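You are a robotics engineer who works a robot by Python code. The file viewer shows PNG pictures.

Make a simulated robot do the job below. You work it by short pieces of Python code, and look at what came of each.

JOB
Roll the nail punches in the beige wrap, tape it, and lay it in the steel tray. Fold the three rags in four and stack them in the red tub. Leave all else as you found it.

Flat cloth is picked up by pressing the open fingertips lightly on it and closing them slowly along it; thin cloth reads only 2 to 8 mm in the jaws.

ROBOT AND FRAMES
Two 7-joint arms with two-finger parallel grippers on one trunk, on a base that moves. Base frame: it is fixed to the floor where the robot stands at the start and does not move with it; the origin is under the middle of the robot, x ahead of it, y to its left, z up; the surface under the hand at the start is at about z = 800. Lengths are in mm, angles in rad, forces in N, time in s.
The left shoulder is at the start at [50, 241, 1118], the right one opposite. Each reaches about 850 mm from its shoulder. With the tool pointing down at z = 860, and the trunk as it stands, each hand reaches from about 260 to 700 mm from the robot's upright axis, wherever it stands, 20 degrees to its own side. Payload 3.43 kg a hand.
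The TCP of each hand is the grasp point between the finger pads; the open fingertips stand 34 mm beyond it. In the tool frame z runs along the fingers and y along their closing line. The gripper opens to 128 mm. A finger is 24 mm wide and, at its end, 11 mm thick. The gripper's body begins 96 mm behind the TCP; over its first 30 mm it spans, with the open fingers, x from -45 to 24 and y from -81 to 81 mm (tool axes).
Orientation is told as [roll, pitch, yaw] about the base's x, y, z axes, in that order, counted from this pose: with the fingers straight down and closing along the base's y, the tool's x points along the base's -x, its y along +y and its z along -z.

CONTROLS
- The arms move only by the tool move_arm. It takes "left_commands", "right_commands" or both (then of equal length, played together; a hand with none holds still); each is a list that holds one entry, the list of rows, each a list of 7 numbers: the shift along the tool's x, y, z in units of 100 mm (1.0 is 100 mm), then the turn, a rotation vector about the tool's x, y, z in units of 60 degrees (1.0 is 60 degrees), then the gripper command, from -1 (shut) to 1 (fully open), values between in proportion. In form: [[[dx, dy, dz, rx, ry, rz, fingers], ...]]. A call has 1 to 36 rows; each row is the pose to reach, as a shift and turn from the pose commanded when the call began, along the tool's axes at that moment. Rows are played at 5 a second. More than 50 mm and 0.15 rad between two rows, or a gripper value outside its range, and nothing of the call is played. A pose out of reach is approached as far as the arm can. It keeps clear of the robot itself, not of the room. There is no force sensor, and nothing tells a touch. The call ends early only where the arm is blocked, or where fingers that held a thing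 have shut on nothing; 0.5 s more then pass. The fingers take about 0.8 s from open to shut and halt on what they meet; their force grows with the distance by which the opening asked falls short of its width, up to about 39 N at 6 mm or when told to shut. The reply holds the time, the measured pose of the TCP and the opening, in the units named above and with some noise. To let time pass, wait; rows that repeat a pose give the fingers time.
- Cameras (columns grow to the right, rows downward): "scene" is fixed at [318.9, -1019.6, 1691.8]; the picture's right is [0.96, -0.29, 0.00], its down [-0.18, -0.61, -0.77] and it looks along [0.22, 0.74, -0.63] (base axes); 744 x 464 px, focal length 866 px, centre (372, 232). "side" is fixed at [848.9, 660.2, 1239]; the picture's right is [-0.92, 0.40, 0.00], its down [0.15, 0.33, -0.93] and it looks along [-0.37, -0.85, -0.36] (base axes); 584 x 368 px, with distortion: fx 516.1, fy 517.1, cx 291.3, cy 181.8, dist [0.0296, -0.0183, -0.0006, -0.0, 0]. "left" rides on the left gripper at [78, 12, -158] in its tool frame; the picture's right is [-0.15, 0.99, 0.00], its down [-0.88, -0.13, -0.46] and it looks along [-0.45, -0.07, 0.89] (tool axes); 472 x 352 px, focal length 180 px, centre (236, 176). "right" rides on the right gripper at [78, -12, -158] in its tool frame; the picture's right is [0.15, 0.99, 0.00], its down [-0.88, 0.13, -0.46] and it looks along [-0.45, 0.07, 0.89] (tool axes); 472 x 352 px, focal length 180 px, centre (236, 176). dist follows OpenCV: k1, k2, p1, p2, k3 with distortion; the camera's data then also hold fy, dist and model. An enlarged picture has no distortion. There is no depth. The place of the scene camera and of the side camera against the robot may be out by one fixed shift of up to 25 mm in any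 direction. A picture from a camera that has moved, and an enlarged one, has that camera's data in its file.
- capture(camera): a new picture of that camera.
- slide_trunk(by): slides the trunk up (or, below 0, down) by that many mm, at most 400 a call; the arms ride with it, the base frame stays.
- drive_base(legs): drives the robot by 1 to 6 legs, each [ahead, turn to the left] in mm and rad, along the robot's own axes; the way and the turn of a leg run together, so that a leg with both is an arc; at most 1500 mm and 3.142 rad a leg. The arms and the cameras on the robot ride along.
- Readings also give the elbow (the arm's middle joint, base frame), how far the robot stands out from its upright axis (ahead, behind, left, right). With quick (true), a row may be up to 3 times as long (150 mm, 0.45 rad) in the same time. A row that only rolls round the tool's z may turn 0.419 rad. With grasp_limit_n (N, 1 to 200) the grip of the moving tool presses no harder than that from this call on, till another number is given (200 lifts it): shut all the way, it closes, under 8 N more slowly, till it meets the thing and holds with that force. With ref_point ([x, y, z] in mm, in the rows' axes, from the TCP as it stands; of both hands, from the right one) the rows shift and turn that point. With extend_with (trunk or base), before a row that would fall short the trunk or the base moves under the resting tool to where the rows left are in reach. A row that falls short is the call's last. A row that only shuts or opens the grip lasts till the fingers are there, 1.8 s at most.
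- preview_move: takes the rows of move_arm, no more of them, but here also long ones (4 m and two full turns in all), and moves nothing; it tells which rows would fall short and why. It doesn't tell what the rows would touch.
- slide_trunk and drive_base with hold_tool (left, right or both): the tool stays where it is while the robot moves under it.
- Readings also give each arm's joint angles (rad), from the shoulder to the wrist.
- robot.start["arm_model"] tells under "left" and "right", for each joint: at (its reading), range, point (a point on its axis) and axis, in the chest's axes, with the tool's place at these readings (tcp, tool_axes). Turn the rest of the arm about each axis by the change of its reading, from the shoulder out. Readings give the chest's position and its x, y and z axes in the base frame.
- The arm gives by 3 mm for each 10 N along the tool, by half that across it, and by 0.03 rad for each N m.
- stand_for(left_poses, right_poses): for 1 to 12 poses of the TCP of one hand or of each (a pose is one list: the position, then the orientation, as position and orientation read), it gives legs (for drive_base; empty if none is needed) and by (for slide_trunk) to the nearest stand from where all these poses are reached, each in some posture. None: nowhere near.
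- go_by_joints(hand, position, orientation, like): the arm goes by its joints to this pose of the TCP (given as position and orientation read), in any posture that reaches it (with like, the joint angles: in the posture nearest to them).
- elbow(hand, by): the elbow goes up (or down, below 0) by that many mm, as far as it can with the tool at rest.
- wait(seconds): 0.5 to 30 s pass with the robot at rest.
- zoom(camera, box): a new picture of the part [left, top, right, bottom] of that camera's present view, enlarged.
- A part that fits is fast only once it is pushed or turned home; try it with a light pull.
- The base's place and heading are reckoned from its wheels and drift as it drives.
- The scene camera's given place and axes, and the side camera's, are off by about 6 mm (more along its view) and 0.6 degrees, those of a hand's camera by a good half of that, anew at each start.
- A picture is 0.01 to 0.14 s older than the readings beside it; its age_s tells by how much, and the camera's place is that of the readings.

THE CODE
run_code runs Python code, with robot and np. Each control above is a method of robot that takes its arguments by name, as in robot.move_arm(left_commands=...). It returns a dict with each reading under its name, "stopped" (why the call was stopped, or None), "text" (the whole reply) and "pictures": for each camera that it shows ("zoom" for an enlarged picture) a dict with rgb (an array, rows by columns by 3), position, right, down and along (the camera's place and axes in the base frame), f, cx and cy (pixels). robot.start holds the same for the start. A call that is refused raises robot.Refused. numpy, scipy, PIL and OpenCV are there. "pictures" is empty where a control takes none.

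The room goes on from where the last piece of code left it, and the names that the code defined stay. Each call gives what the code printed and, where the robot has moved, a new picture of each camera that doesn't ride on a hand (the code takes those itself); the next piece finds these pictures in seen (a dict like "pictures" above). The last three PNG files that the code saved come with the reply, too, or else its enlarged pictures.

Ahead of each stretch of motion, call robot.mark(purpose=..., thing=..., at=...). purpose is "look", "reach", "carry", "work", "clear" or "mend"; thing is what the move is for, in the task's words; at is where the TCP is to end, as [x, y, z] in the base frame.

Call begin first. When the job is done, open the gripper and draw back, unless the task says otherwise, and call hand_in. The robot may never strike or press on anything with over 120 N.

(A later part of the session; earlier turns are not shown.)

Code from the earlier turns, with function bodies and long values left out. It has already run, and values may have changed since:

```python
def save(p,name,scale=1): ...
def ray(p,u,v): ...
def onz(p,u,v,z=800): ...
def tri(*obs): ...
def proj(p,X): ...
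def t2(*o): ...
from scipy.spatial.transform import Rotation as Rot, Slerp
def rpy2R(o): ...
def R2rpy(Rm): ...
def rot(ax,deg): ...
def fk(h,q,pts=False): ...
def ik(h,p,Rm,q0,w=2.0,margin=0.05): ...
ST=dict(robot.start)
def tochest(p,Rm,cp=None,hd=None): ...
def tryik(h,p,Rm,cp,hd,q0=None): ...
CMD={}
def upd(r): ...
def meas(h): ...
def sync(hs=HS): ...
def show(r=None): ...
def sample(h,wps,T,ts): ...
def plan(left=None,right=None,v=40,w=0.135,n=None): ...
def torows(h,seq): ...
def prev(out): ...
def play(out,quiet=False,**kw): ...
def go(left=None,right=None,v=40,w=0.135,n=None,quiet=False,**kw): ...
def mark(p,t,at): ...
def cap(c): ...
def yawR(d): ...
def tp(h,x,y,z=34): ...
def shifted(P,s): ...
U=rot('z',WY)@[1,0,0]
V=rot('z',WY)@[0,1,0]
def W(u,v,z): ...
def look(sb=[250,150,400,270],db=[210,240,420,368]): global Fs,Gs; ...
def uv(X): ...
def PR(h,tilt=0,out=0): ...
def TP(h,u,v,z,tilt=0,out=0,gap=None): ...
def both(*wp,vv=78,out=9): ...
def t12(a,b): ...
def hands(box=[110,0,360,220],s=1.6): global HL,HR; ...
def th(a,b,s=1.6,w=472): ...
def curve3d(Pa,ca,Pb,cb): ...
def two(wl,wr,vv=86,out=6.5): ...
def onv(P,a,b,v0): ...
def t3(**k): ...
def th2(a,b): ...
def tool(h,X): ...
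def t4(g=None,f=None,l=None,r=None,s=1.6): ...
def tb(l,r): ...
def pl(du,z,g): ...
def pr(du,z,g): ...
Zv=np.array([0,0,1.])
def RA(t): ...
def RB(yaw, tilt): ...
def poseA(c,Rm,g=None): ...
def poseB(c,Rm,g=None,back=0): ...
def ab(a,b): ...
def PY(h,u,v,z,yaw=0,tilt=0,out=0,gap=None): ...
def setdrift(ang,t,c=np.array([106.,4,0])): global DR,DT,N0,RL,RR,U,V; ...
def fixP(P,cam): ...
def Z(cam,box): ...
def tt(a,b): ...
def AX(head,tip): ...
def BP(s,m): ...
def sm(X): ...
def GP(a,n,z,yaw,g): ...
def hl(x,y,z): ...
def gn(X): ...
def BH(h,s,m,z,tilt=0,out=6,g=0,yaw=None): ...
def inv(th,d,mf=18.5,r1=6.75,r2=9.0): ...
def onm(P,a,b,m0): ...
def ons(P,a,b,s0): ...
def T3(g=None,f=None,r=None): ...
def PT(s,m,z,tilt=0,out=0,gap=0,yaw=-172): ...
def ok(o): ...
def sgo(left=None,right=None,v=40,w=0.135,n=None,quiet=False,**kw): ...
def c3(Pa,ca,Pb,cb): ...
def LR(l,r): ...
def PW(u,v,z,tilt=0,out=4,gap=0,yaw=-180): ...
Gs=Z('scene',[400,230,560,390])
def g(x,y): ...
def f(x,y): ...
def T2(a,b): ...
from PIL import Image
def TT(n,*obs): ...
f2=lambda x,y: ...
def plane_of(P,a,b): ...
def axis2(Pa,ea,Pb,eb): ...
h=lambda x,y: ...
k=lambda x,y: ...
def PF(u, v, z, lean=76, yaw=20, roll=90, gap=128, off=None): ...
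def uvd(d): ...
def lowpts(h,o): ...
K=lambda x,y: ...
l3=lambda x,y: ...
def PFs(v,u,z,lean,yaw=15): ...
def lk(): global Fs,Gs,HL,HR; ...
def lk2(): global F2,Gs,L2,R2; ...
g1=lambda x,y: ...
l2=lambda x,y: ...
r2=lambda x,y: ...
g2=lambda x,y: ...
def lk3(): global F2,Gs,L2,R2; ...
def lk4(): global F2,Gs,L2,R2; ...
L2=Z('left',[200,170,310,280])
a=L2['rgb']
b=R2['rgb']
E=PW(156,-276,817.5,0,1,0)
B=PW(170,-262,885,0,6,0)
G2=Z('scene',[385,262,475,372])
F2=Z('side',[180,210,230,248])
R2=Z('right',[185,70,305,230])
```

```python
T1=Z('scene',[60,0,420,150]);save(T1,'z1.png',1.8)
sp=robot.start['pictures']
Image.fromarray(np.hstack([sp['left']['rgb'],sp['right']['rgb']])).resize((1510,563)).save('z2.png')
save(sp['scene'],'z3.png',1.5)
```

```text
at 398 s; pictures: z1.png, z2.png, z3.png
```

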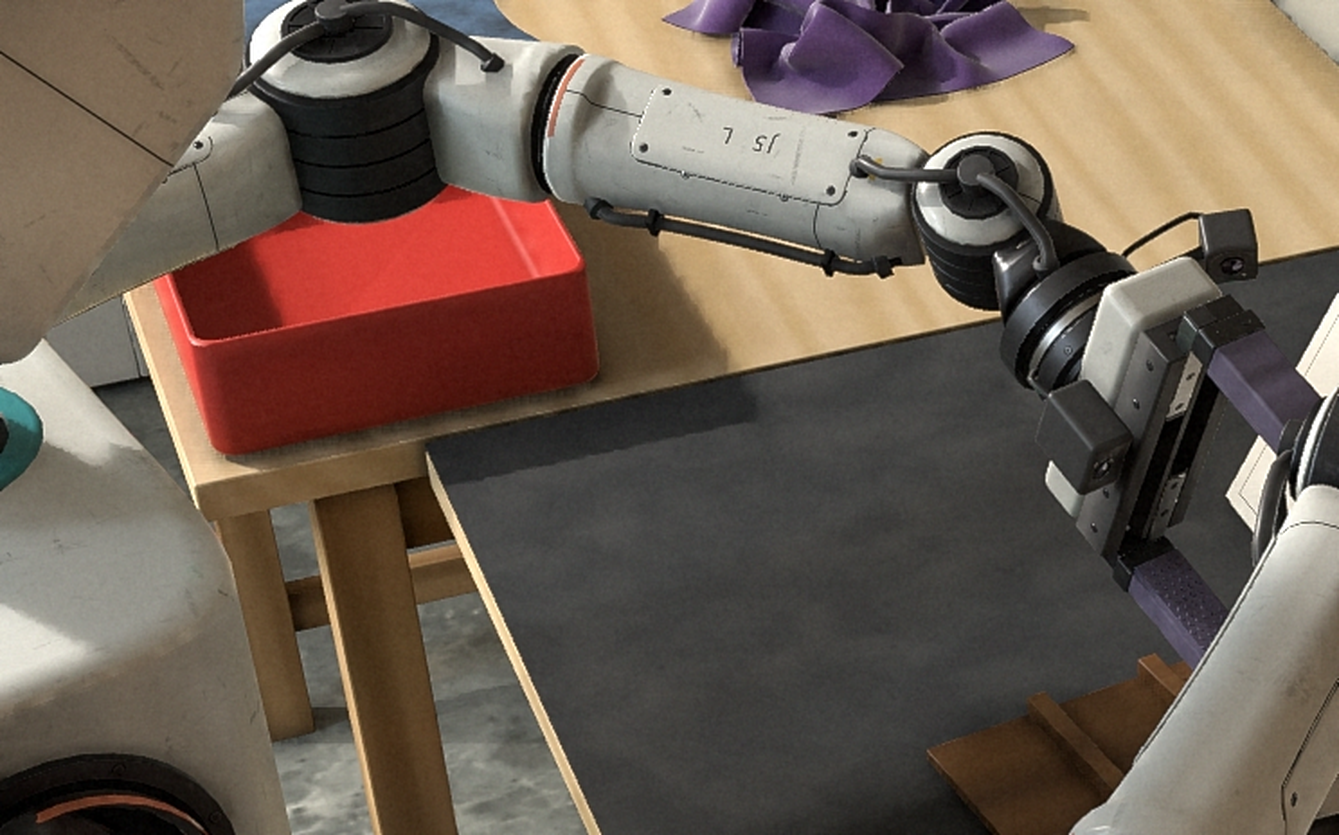

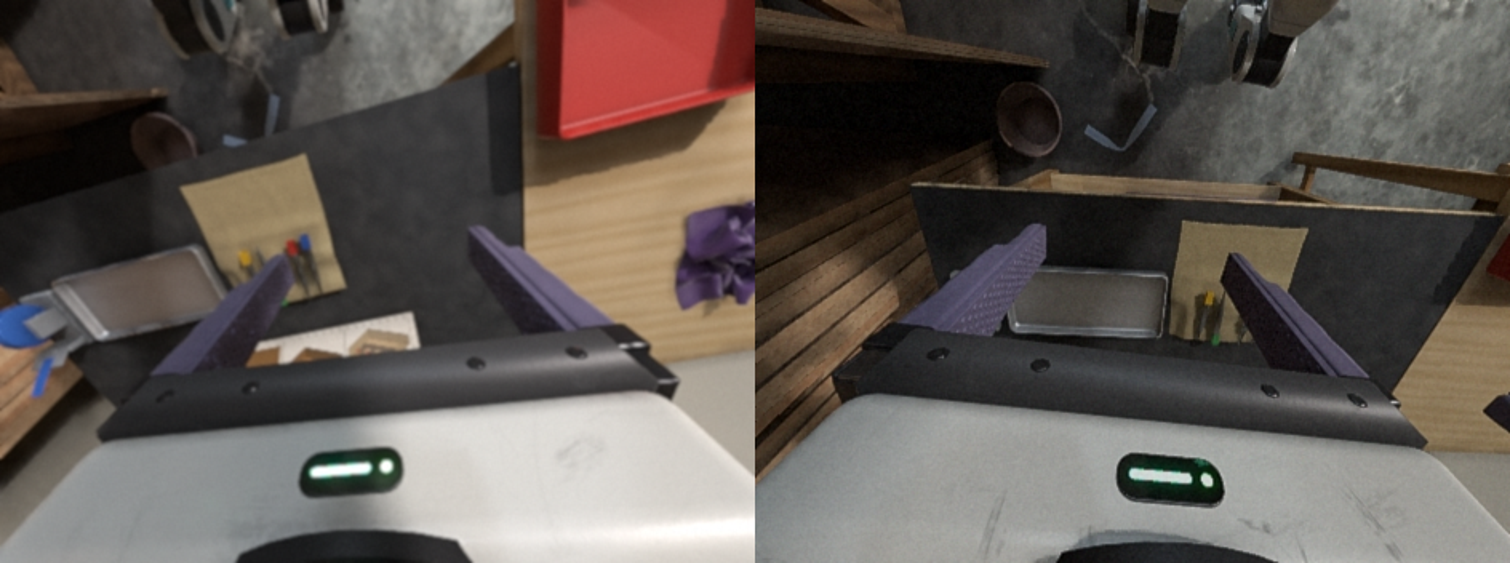

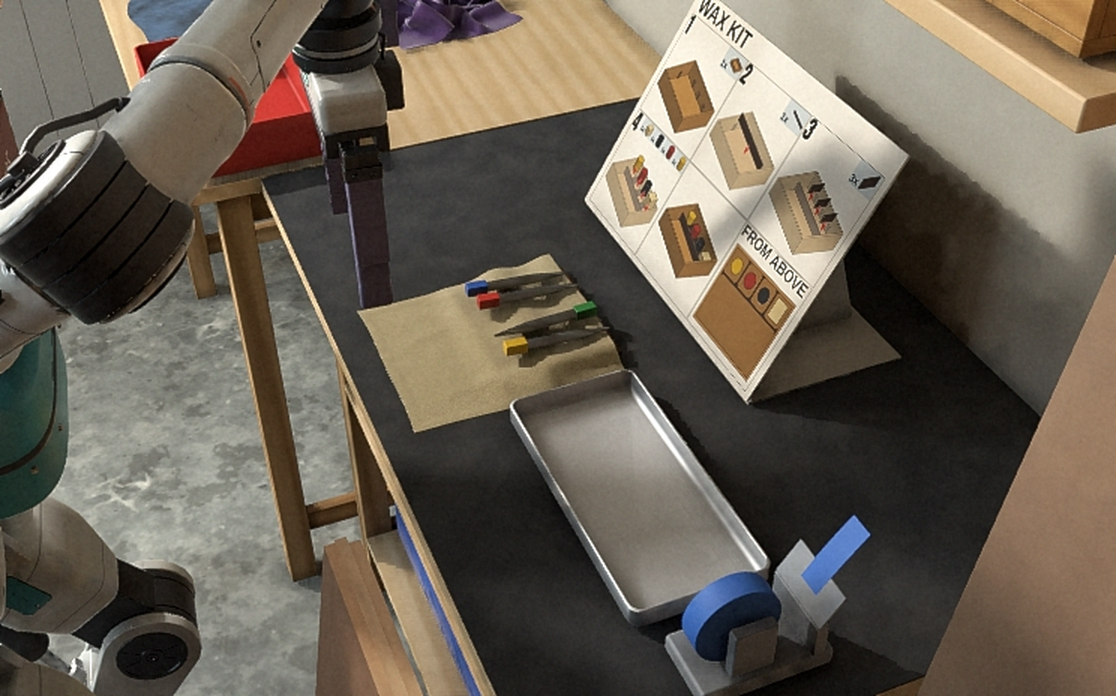

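```python
SL=sp['left'];S0=dict(sp['scene'])
save(SL,'z1.png',2.4)
Sn=cap('scene')
for n,p in dict(corner=(197,487),front=(124,295),tubfl=(225,455),tubfr=(598,380),back=(1339,68),back2=(1270,0)).items():
    print(n,[onz(T1,p[0]/1.8,p[1]/1.8,z).round() for z in (740,770,800)])
```

```text
corner [array([238., 573., 740.]), array([241., 523., 770.]), array([244., 474., 800.])]
front [array([208., 804., 740.]), array([212., 747., 770.]), array([216., 691., 800.])]
tubfl [array([255., 602., 740.]), array([258., 552., 770.]), array([260., 501., 800.])]
tubfr [array([468., 625., 740.]), array([464., 574., 770.]), array([460., 523., 800.])]
back [array([1012.,  893.,  740.]), array([991., 834., 770.]), array([970., 774., 800.])]
back2 [array([1000., 1009.,  740.]), array([979., 946., 770.]), array([958., 883., 800.])]
at 398 s; pictures: z1.png
```

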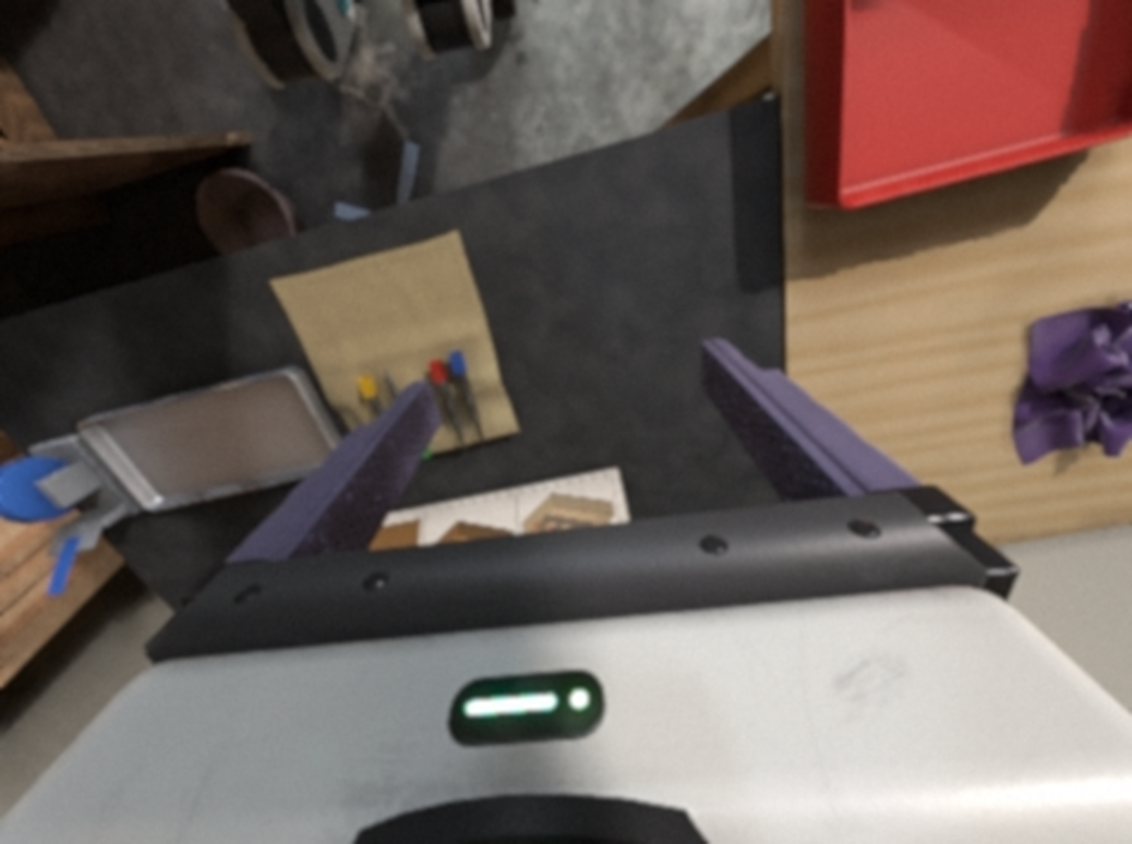

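```python
print(tri((SL,850/2.4,203/2.4),(T1,583/1.8,268/1.8)),tri((SL,1025/2.4,462/2.4),(T1,1073/1.8,45/1.8)))
mark('clear','beige wrap with nail punches',CMD['right'][0]+np.array([0,0,100]))
r=robot.slide_trunk(by=100);upd(r);sync();show(r)
def PB(h,X,yaw=0,tilt=0,out=0,gap=None):
    Rm=rot(Zv,yaw)@PR(h,tilt,out);return (np.array(X,float)-34*Rm[:,2],Rm,gap)
Lt=PB('left',(285,545,1085),0,0,-33,30)
Rt=PB('right',(490,-110,1000),-80,0,0,30)
o=plan(left=[PB('left',(520,270,1040),5,0,15,60),Lt],right=[PW(110,-235,995,0,3,15,yaw=-128),Rt],v=45);print(ok(o),len(o['left']))
```

```text
(array([463.1, 531.2, 863.9]), [3.2, 3.2]) (array([811.3, 828.6, 814.8]), [3.3, 3.3])
left [ 695.8    9.5 1042.9] [  68.1    0.  -158. ] gap 127.8 err [0. 0. 0.] [0. 0. 0.] q [ 1.69  0.12 -1.73  1.09 -0.38  0.64  0.42]
right [ 644.2 -189.8 1017.9] [ 0.  -6.2 96. ] gap 0.0 err [0. 0. 0.] [0. 0. 0.] q [ 2.25  1.15 -2.01  1.7  -1.21  1.65  2.33]
t 400.0 base [107.5, 5.2, 0.345] chest [106.5, 4.0, 1118.2]
(True, 'every row is in reach') 24
at 400 s; pictures: scene, side
```

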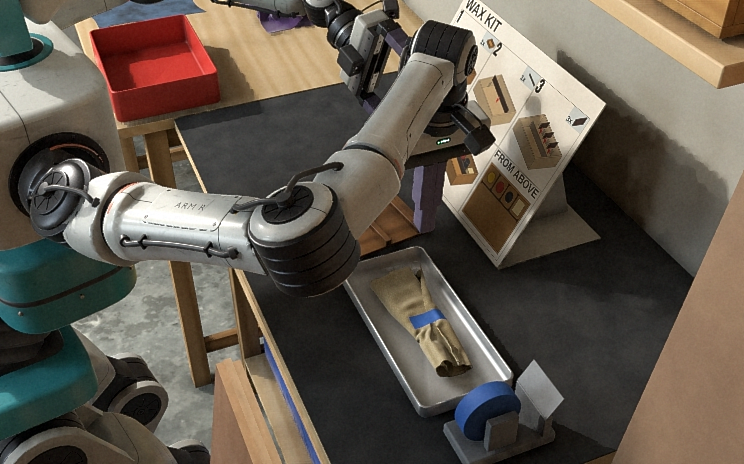

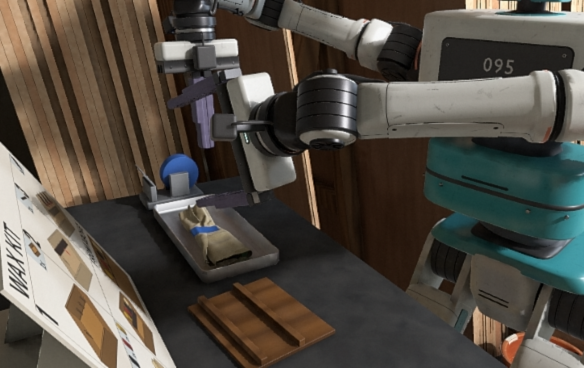

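```python
F2=Z('side',[195,228,265,278]);save(F2,'z2.png',2)
G2=Z('scene',[350,250,490,390]);save(G2,'z1.png',1.5)
```

```text
at 400 s; pictures: z2.png, z1.png
```

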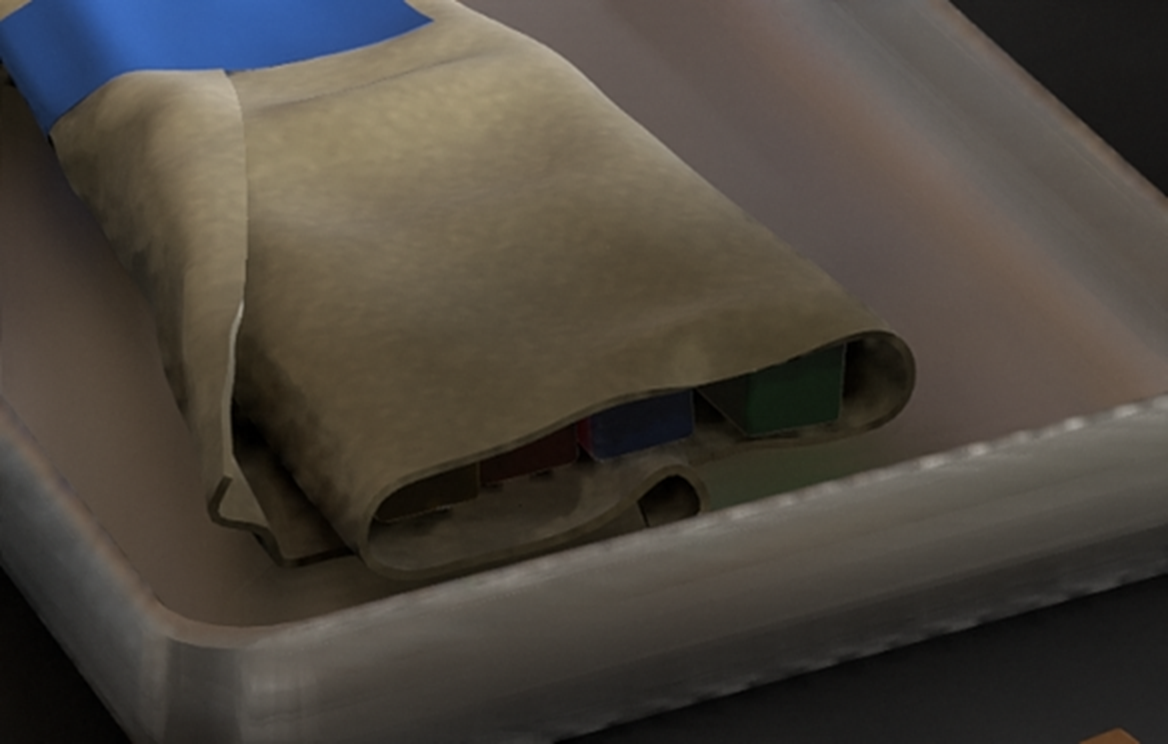

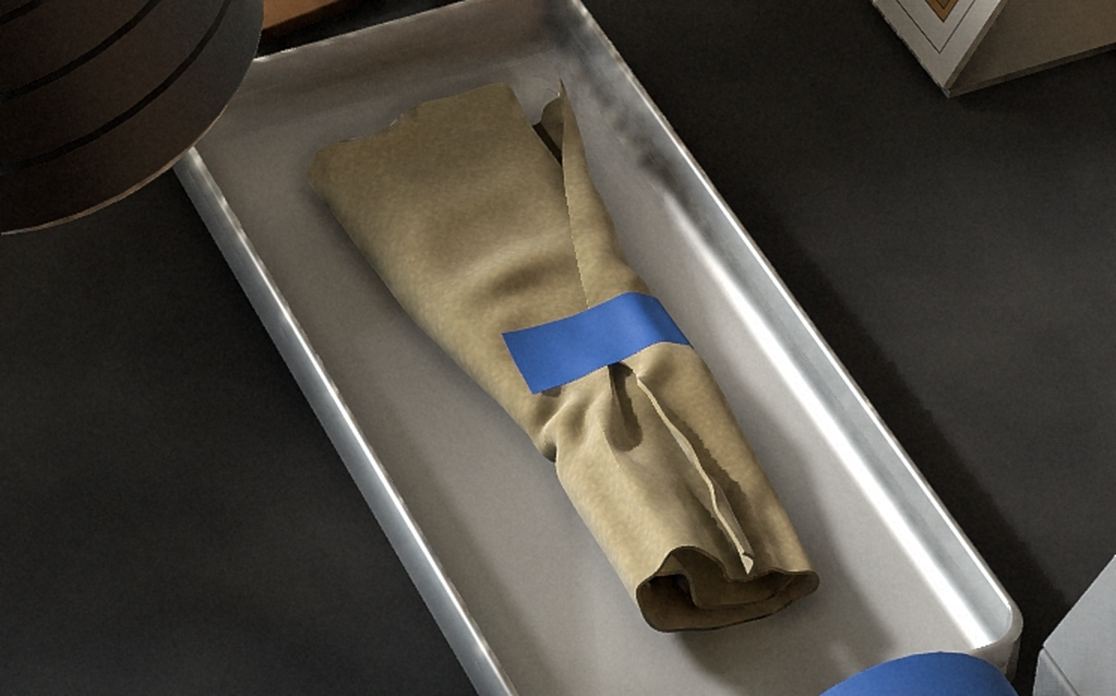

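```python
mark('look','rags',Lt[0])
sgo(left=[PB('left',(520,270,1040),5,0,15,60),Lt],right=[PW(110,-235,995,0,3,15,yaw=-128),Rt],v=45)
HL=cap('left');HR=cap('right');save(HL,'z1.png',2.4);save(HR,'z2.png',2)
print(ST['stands out'],ST['left_elbow'],ST['right_elbow'])
```

```text
left [ 288.2  527.4 1117. ] [  0.2 -33.1  95.3] gap 30.2 err [1.4 0.8 3.5] [ 0.1  0.2 -0.4] q [ 2.85  1.12 -2.33  2.1  -1.47  2.01 -1.15]
right [ 490.1 -109.2 1034.2] [   0.2    0.3 -164.2] gap 29.9 err [0.1 0.8 0.2] [-0.1 -0.3  0.1] q [ 2.27  1.04 -1.79  2.2  -1.07  1.68  1.22]
t 405.2 base [107.5, 5.2, 0.345] chest [106.6, 4.0, 1118.6]
[420.0, 280.0, 580.0, 560.0] [33.0, 523.0, 1257.0] [449.0, -404.0, 1227.0]
at 405 s; pictures: scene, side, z1.png, z2.png
```

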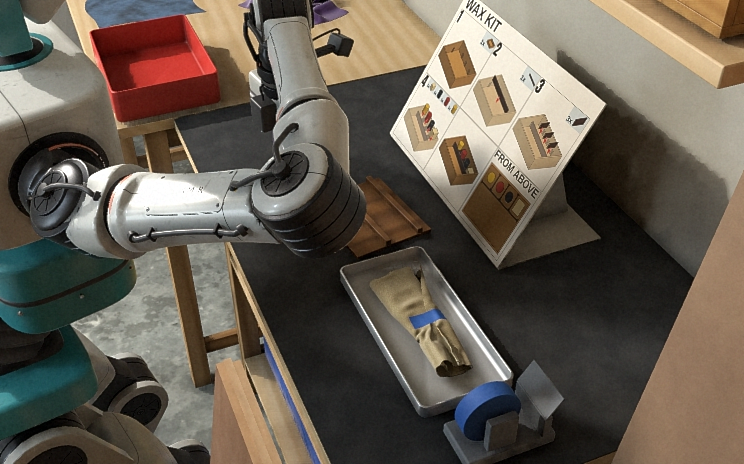

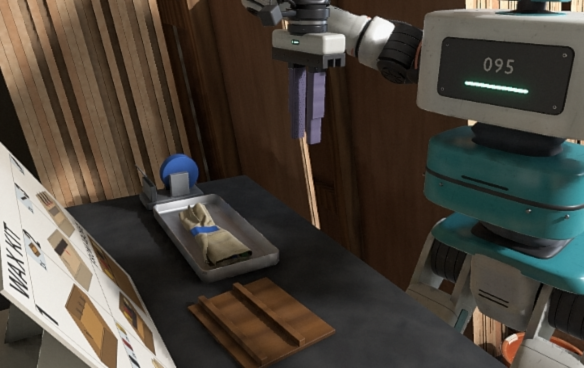

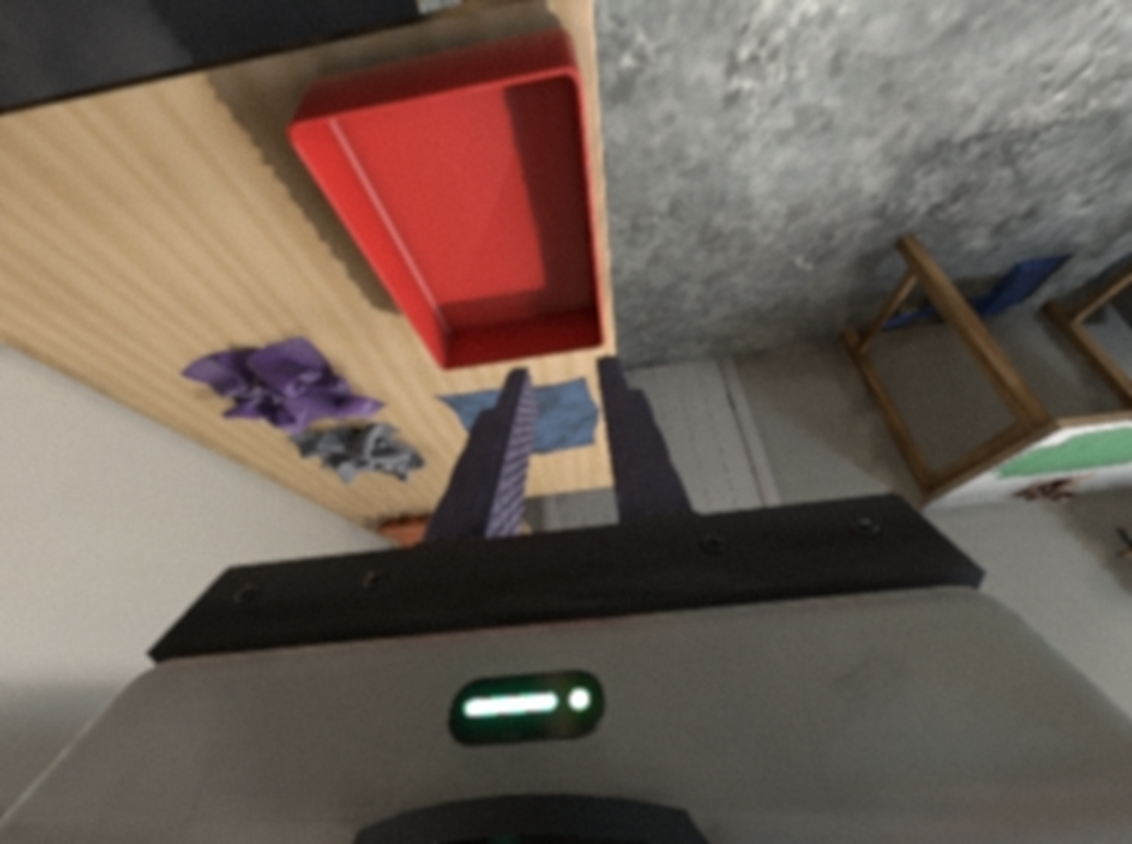

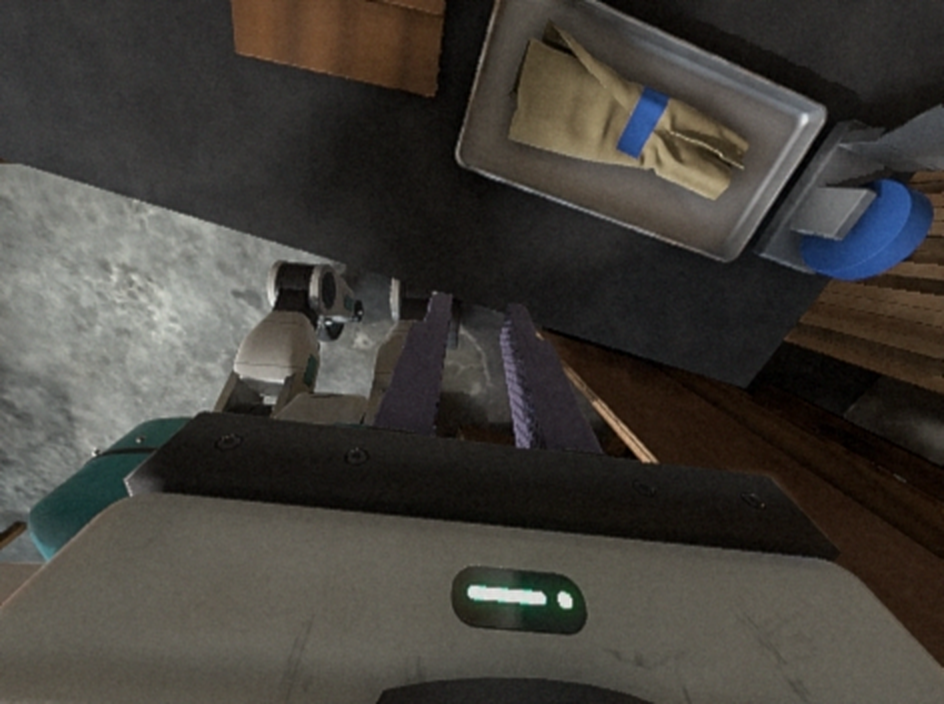

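```python
A1=Z('left',[70,130,230,240]);save(A1,'z1.png',2.4)
A2=Z('left',[170,130,330,240]);save(A2,'z2.png',2.4)
hl=lambda x,y:(HL,x/2.4,y/2.4)
print('tub rim',tri(hl(290,128),(T1,583/1.8,268/1.8),(SL,850/2.4,203/2.4)),tri(hl(577,70),(T1,192/1.8,345/1.8)))
print('tub foot',tri(hl(563,30),(T1,215/1.8,452/1.8)),tri(hl(316,82),(T1,598/1.8,378/1.8)))
print('purple',tri(hl(183,374),(T1,1073/1.8,45/1.8)),tri(hl(383,406),(T1,664/1.8,19/1.8)))
for n,p in dict(fr0=(596,5),fr1=(613,350),endL=(612,487),end2=(524,498),back0=(0,343),back1=(360,525),tubL1=(445,367),tubL2=(601,345)).items(): print(n,[onz(HL,p[0]/2.4,p[1]/2.4,z).round() for z in (790,800,864)])
for n,p in dict(leg1=(903,237),leg2=(846,332),leg3=(1046,305),cab=(735,358),cab2=(625,367),wall=(800,345),blue=(1070,256)).items(): print(n,onz(HL,p[0]/2.4,p[1]/2.4,0).round())
```

```text
tub rim (array([462.2, 530.5, 863.3]), [2.5, 2.5, 4.2]) (array([256.7, 506.8, 863.6]), [1.7, 1.7])
tub foot (array([258.7, 506.2, 799.5]), [3.8, 3.8]) (array([458. , 529.1, 796.1]), [2.5, 2.5])
purple (array([816.6, 857.9, 796.8]), [1.1, 1.1]) (array([570. , 959.4, 806.3]), [3.6, 3.6])
fr0 [array([237., 496., 790.]), array([239., 493., 800.]), array([247., 475., 864.])]
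fr1 [array([198., 891., 790.]), array([201., 878., 800.]), array([215., 799., 864.])]
endL [array([ 163., 1462.,  790.]), array([ 166., 1436.,  800.]), array([ 185., 1269.,  864.])]
end2 [array([ 401., 1486.,  790.]), array([ 398., 1459.,  800.]), array([ 381., 1289.,  864.])]
back0 [array([982., 777., 790.]), array([966., 767., 800.]), array([859., 706., 864.])]
back1 [array([ 886., 1585.,  790.]), array([ 872., 1556.,  800.]), array([ 781., 1371.,  864.])]
tubL1 [array([456., 898., 790.]), array([452., 885., 800.]), array([426., 805., 864.])]
tubL2 [array([217., 877., 790.]), array([219., 865., 800.]), array([230., 788., 864.])]
leg1 [-958. 1382.    0.]
leg2 [-1024.  1874.     0.]
leg3 [-1872.  1803.     0.]
cab [-562. 1998.    0.]
cab2 [ -42. 1996.    0.]
wall [-846. 1940.    0.]
blue [-1705.  1531.     0.]
at 405 s; pictures: z1.png, z2.png
```

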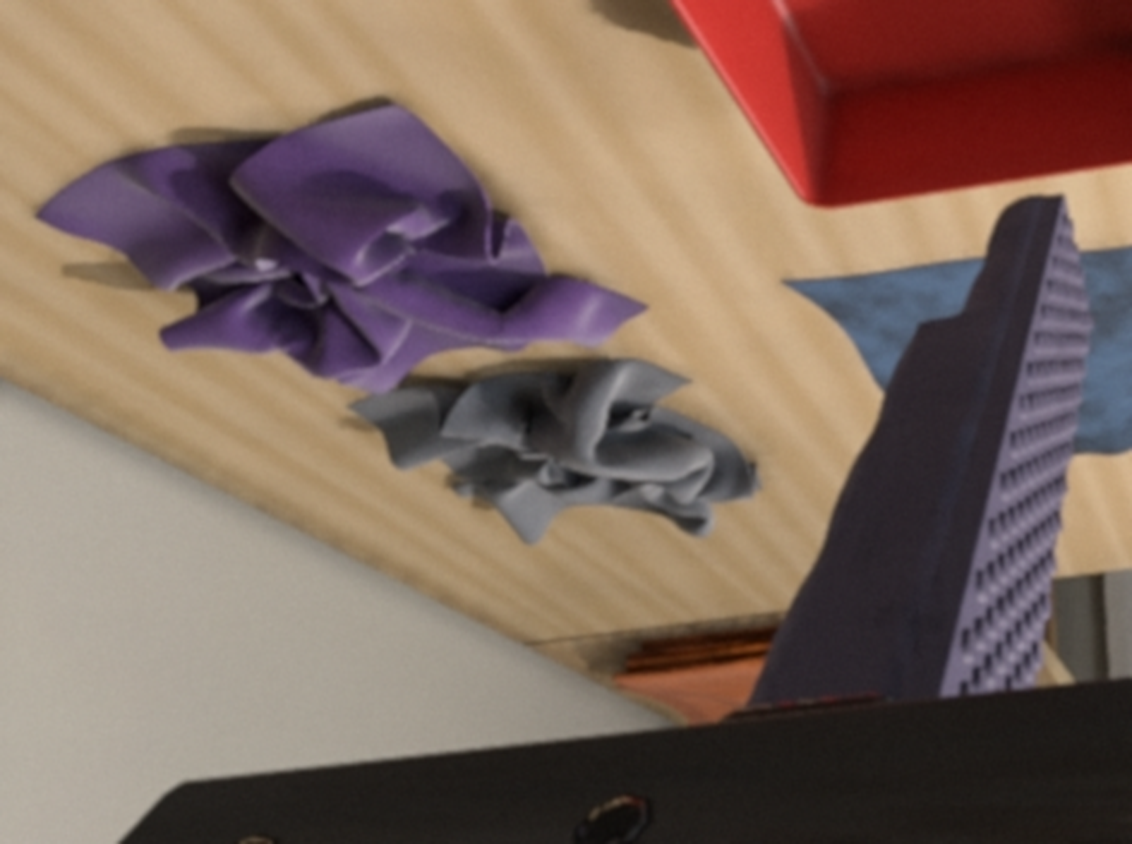

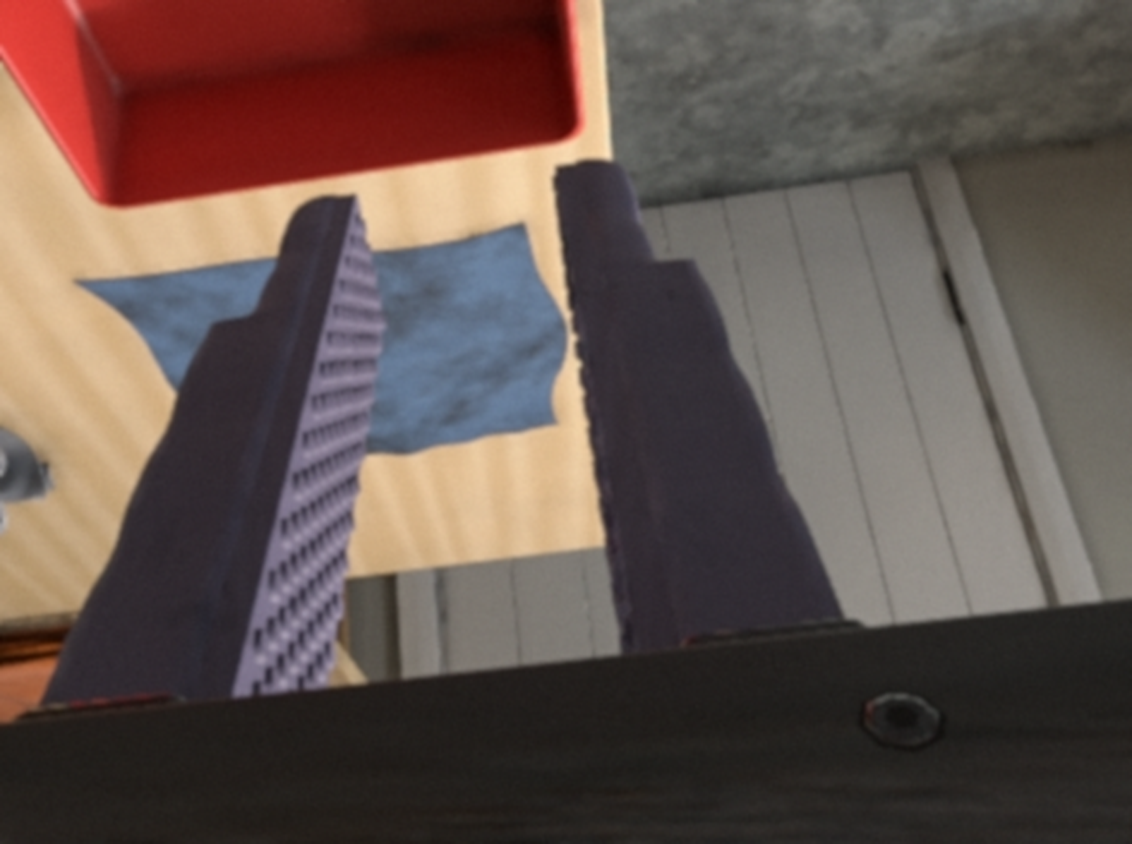

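```python
for p in [(77,281),(526,224),(557,424),(568,340),(400,452)]: print('blue',uv(onz(A2,p[0]/2.4,p[1]/2.4,801)).round())
for p in [(37,215),(646,307),(392,103),(163,340),(390,392)]: print('purple',uv(onz(A1,p[0]/2.4,p[1]/2.4,802)).round())
for p in [(349,406),(691,380),(530,543),(757,470),(705,533)]: print('grey',uv(onz(A1,p[0]/2.4,p[1]/2.4,802)).round())
for X in [(239,493,800),(201,878,800),(166,1436,800),(462.2,530.5,863),(256.7,506.8,863),(426,805,864),(230,788,864)]: print(uv(np.array(X,float)).round())
print(W(0,0,0),U,V, uv(np.array([107.5,5.2,0])))
def testst(bu,bv,hd,L,R):
    b=W(bu,bv,0);h0=ST['robot x, y, heading'];A=rot(Zv,np.degrees(h0[2])-hd-np.degrees(np.arctan2(U[1],U[0])));c=np.array([h0[0],h0[1],0])
    def cv(P):
        p=A@(P[0]-b)+c;Rm=A@P[1];e=Rot.from_matrix(Rm@np.diag([-1.,1,-1])).as_euler('xyz');return [float(x) for x in np.r_[p,e]]
    kw={}
    if L: kw['left_poses']=[cv(P) for P in L]
    if R: kw['right_poses']=[cv(P) for P in R]
    r=robot.stand_for(**kw);return r['text'][:200]
for bv in (900,950):
    print(bv,'tub',testst(-440,bv,0,[PY('left',u,755,z,0,t,15) for u,z,t in [(-105,815,0),(40,815,0),(-105,1110,0),(60,960,0),(40,1110,0)]],[PY('right',u,630,z,0,t,15) for u,z,t in [(-105,815,0),(40,815,0),(-105,1110,0),(60,960,0)]]))
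    print(bv,'blue',testst(-440,bv,0,[PY('left',u,1230,z,0,0,0) for u,z in [(-125,801),(150,803),(0,930)]],[PY('right',u,965,z,0,0,0) for u,z in [(-125,801),(150,803),(0,930)]]))
```

```text
blue [130. 890. 801.]
blue [-120.  897.  801.]
blue [-120. 1142.  801.]
blue [-135. 1027.  801.]
blue [  -5. 1153.  801.]
purple [440. 751. 802.]
purple [212. 894. 802.]
purple [238. 716. 802.]
purple [471. 861. 802.]
purple [397. 943. 802.]
grey [430. 952. 802.]
grey [224. 977. 802.]
grey [ 446. 1176.  802.]
grey [ 238. 1107.  802.]
grey [ 318. 1199.  802.]
[-165.  454.  800.]
[-164.  841.  800.]
[-143. 1399.  800.]
[ 61. 469. 863.]
[-146.  466.  863.]
[ 52. 746. 864.]
[-144.  748.  864.]
[448.21366387  57.98766151   0.        ] [0.99499846 0.09989025 0.        ] [-0.09989025  0.99499846  0.        ] [-344.3  -18.5    0. ]
900 tub legs: [[0.0, -1.571], [150.0, 0.0], [0.0, 1.571]]
by: 100.0
900 blue legs: [[0.0, 1.107], [167.7, 0.0], [0.0, -1.107]]
by: 100.0
950 tub legs: [[0.0, -1.571], [150.0, 0.0], [0.0, 1.571]]
by: 100.0
950 blue legs: [[0.0, 1.107], [167.7, 0.0], [0.0, -1.107]]
by: -100.0
at 405 s; pictures: scene, side
```

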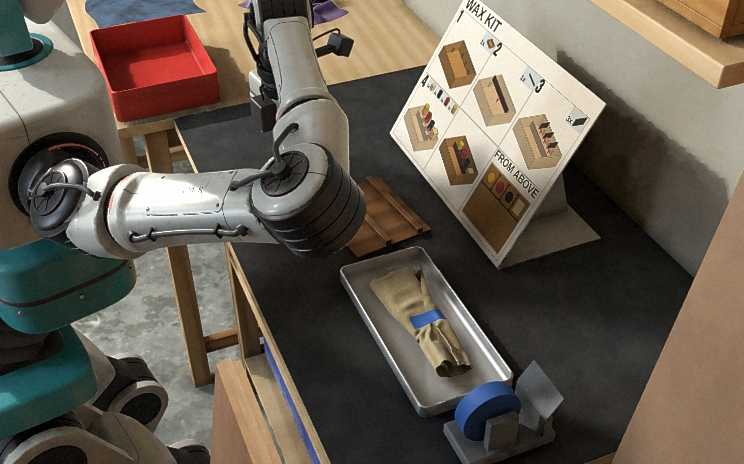

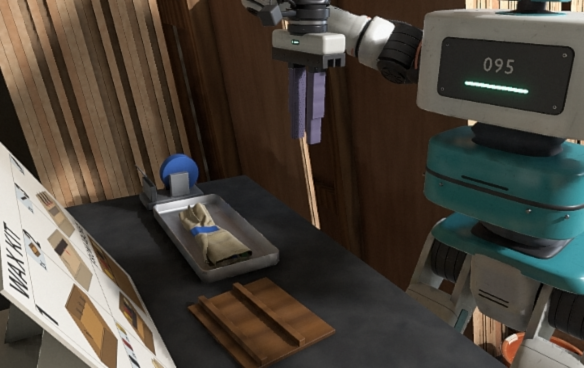

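```python
import time
t0=time.time()
def okst(L=None,R=None,hd=0):
    t=testst(-440,900,hd,L,R);return 'legs: []' in t and ('by: 0' in t or 'by: -0' in t), t
print(okst([PY('left',-40,1100,810,0,0,10)]))
for z in (810,1060):
  print('z',z)
  for ahead in (280,340,400,470,540,600):
    row=''
    for lat in (50,0,-50,-100,-150,-200,-250):
        g,t=okst([PY('left',-440+ahead,900+lat,z,0,0,14)])
        row+= ' Y' if g else (' t' if 'legs: []' in t else ' .')
    print(ahead,row)
print(time.time()-t0)
```

```text
(True, 'legs: []\nby: 0.0')
z 810
280  Y Y Y Y Y Y .
340  Y Y Y Y Y Y .
400  Y Y Y Y Y . .
470  Y Y Y . . . .
540  . . . . . . .
600  . . . . . . .
z 1060
280  Y Y Y Y Y Y .
340  Y Y Y Y Y . .
400  Y Y Y Y t . .
470  Y t t . . . .
540  . . . . . . .
600  . . . . . . .
15.523225784301758
at 405 s; pictures: scene, side
```

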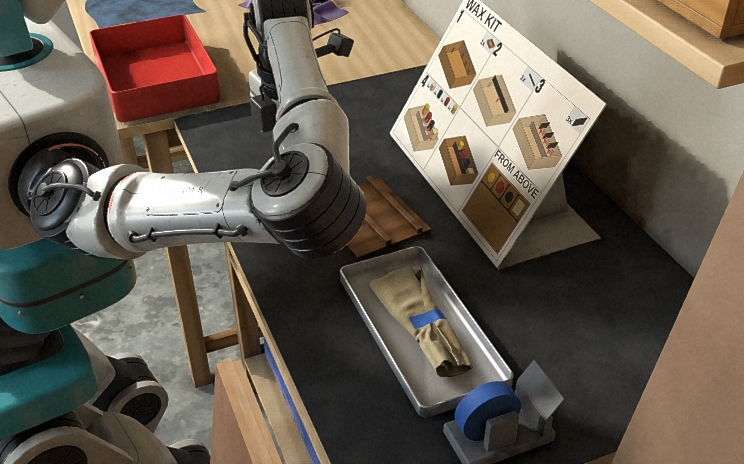

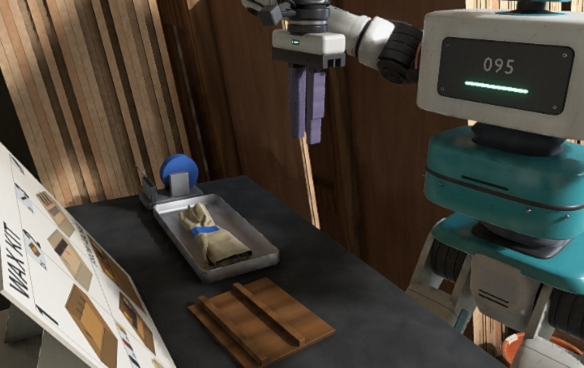

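```python
def simlegs(legs):
    x,y,h=ST['robot x, y, heading'];out=[]
    for a,t in legs:
        c=a*(np.sinc(t/2/np.pi));x+=c*np.cos(h+t/2);y+=c*np.sin(h+t/2);h+=t
        out.append((uv(np.array([x,y,0]))[:2].round(),round(np.degrees(h)-5.733,1)))
    return out
legs=[[-170,1.0],[120,0.5],[875,-0.38],[0,-1.05]];print(simlegs(legs))
mark('reach','blue rag',W(-110,1140,1000))
r=robot.drive_base(legs=legs);upd(r);print(r['stopped']);sync();show(r)
HL=cap('left');HR=cap('right');save(HL,'z1.png',2.4);save(HR,'z2.png',2.4)
```

```text
[(array([-464., -129.]), np.float64(71.3)), (array([-455.,  -11.]), np.float64(100.0)), (array([-441.,  859.]), np.float64(78.2)), (array([-441.,  859.]), np.float64(18.0))]
stopped in leg 1: the robot was blocked (the scanner: something stands in the base's way); the commanded pose is now the measured one
STOPPED: stopped in leg 1: the robot was blocked (the scanner: something stands in the base's way); the commanded pose is now the measured one
left [-240.1  410.6 1117.1] [  0.4 -33.1 141.3] gap 30.2 err [0. 0. 0.] [0. 0. 0.] q [ 2.84  1.11 -2.33  2.1  -1.47  2.01 -1.14]
right [ 357.2  112.8 1033.7] [ 1.000e-01  2.000e-01 -1.184e+02] gap 29.9 err [0. 0. 0.] [0. 0. 0.] q [ 2.27  1.04 -1.79  2.2  -1.07  1.68  1.22]
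t 411.8 base [8.8, -82.5, 1.15] chest [9.1, -83.9, 1118.5]
at 412 s; pictures: scene, side, z1.png, z2.png
```

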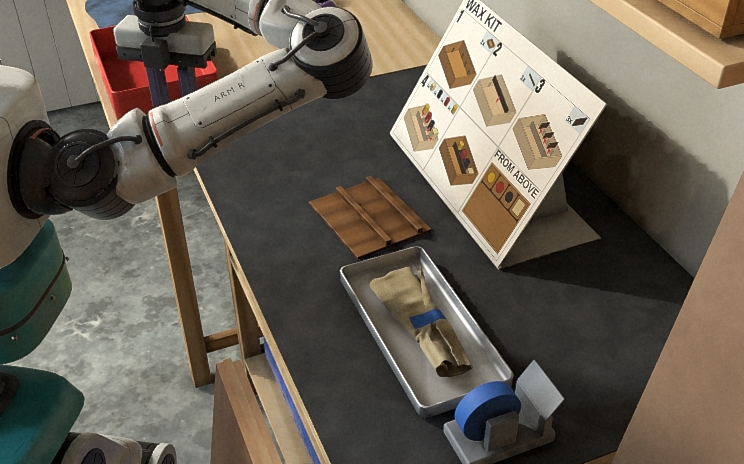

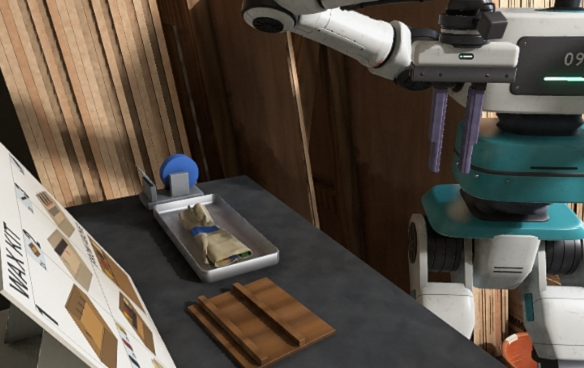

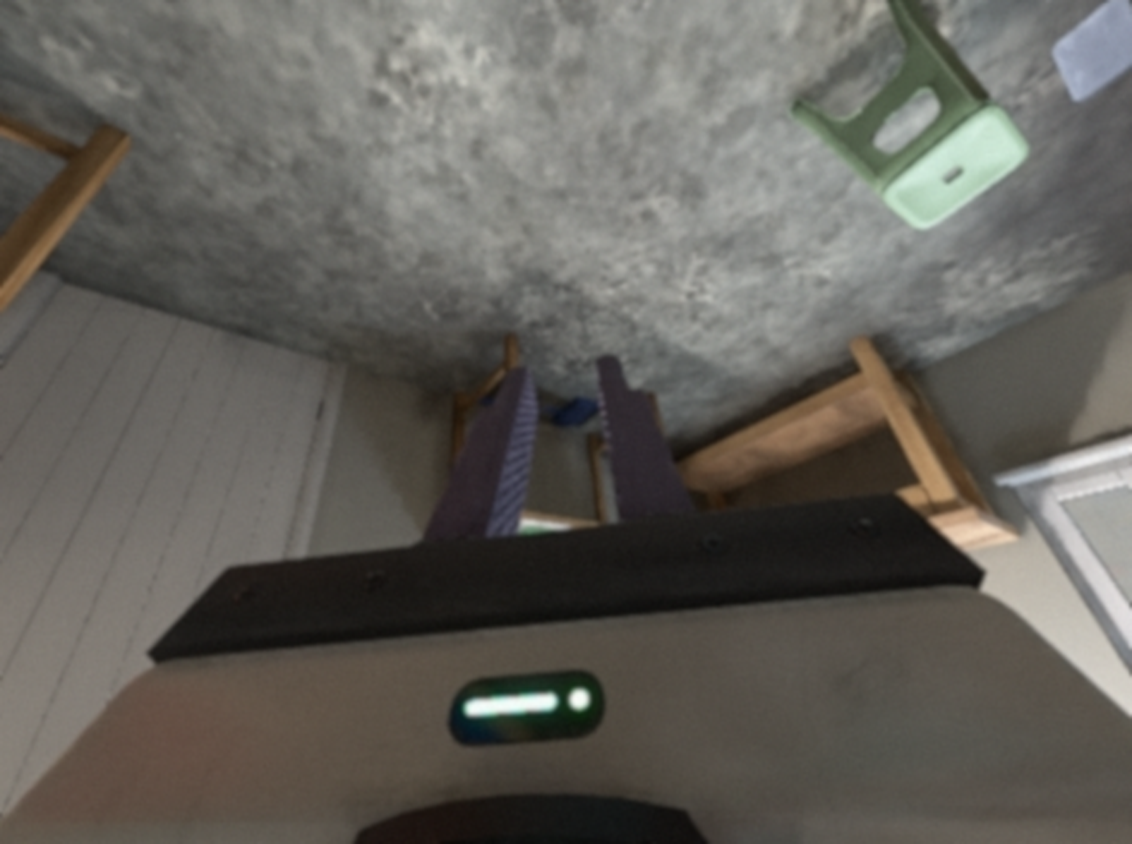

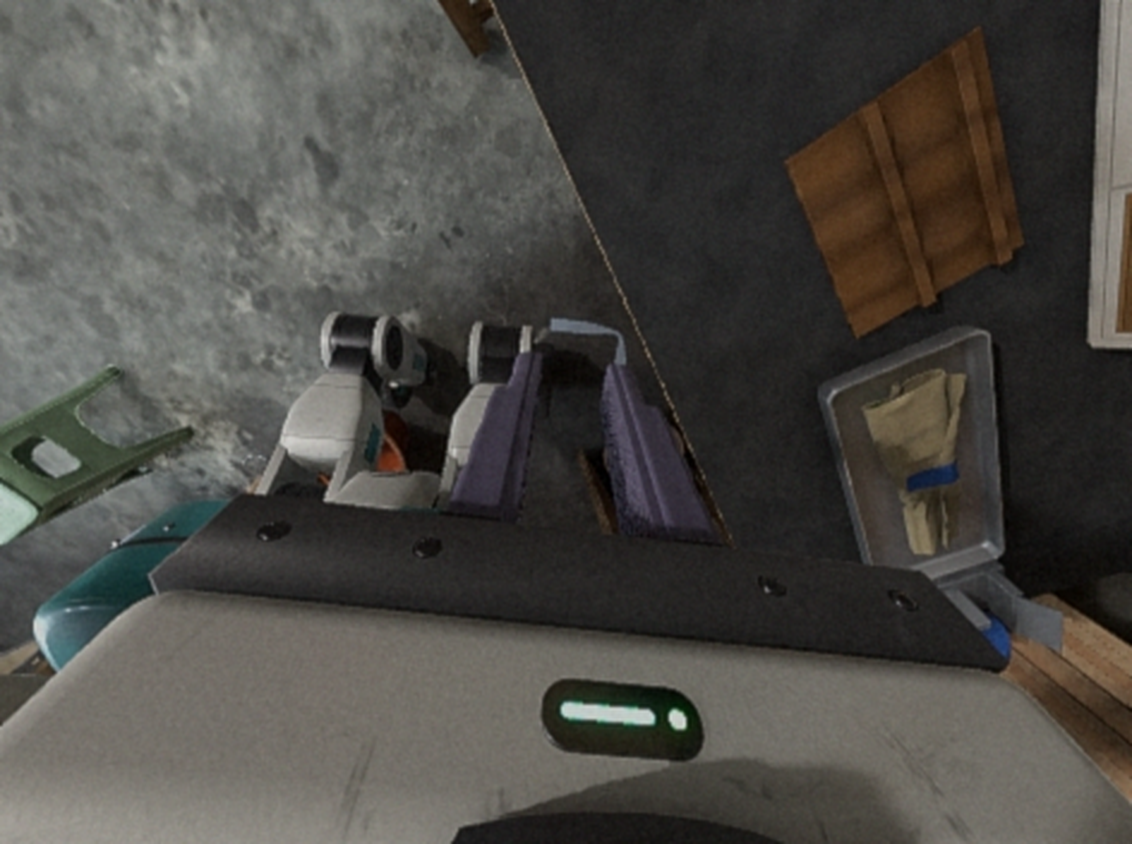

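```python
Dn=Z('side',[440,280,584,368]);print('pot',tri((Dn,*[(520-440)*Dn['rgb'].shape[1]/144, (345-324)*Dn['rgb'].shape[1]/144+Dn['rgb'].shape[0]/2]),(HR,395/2.4,430/2.4)))
print('stool',[onz(HL,x/2.4,y/2.4,0).round() for x,y in [(795,107),(895,0)]],[onz(HR,x/2.4,y/2.4,0).round() for x,y in [(118,370),(190,432)]])
legs=[[160,0.78],[808,-0.5],[0,-1.015]];print(simlegs(legs))
mark('reach','blue rag',W(-110,1140,1000))
r=robot.drive_base(legs=legs);upd(r);print(r['stopped']);sync();show(r)
HL=cap('left');HR=cap('right');save(HL,'z1.png',2.4);save(HR,'z2.png',2.4)
```

```text
pot (array([-86.5, -82.3, 413.4]), [2.5, 2.5])
stool [array([-1015.,   215.,     0.]), array([-966.,  -20.,    0.])] [array([-989.,  223.,    0.]), array([-938.,  -14.,    0.])]
[(array([-431.,   59.]), np.float64(104.8)), (array([-438.,  858.]), np.float64(76.2)), (array([-438.,  858.]), np.float64(18.0))]
None
left [  34.4 1417.1 1117.2] [  0.4 -33.2 100.2] gap 30.2 err [0. 0. 0.] [0. 0. 0.] q [ 2.84  1.11 -2.33  2.1  -1.47  2.02 -1.14]
right [ 288.6  799.9 1033.6] [ 1.000e-01  2.000e-01 -1.595e+02] gap 29.9 err [0. 0. 0.] [0. 0. 0.] q [ 2.27  1.04 -1.79  2.21 -1.07  1.69  1.22]
t 421.0 base [-103.8, 879.6, 0.426] chest [-102.9, 880.7, 1118.5]
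at 421 s; pictures: scene, side, z1.png, z2.png
```

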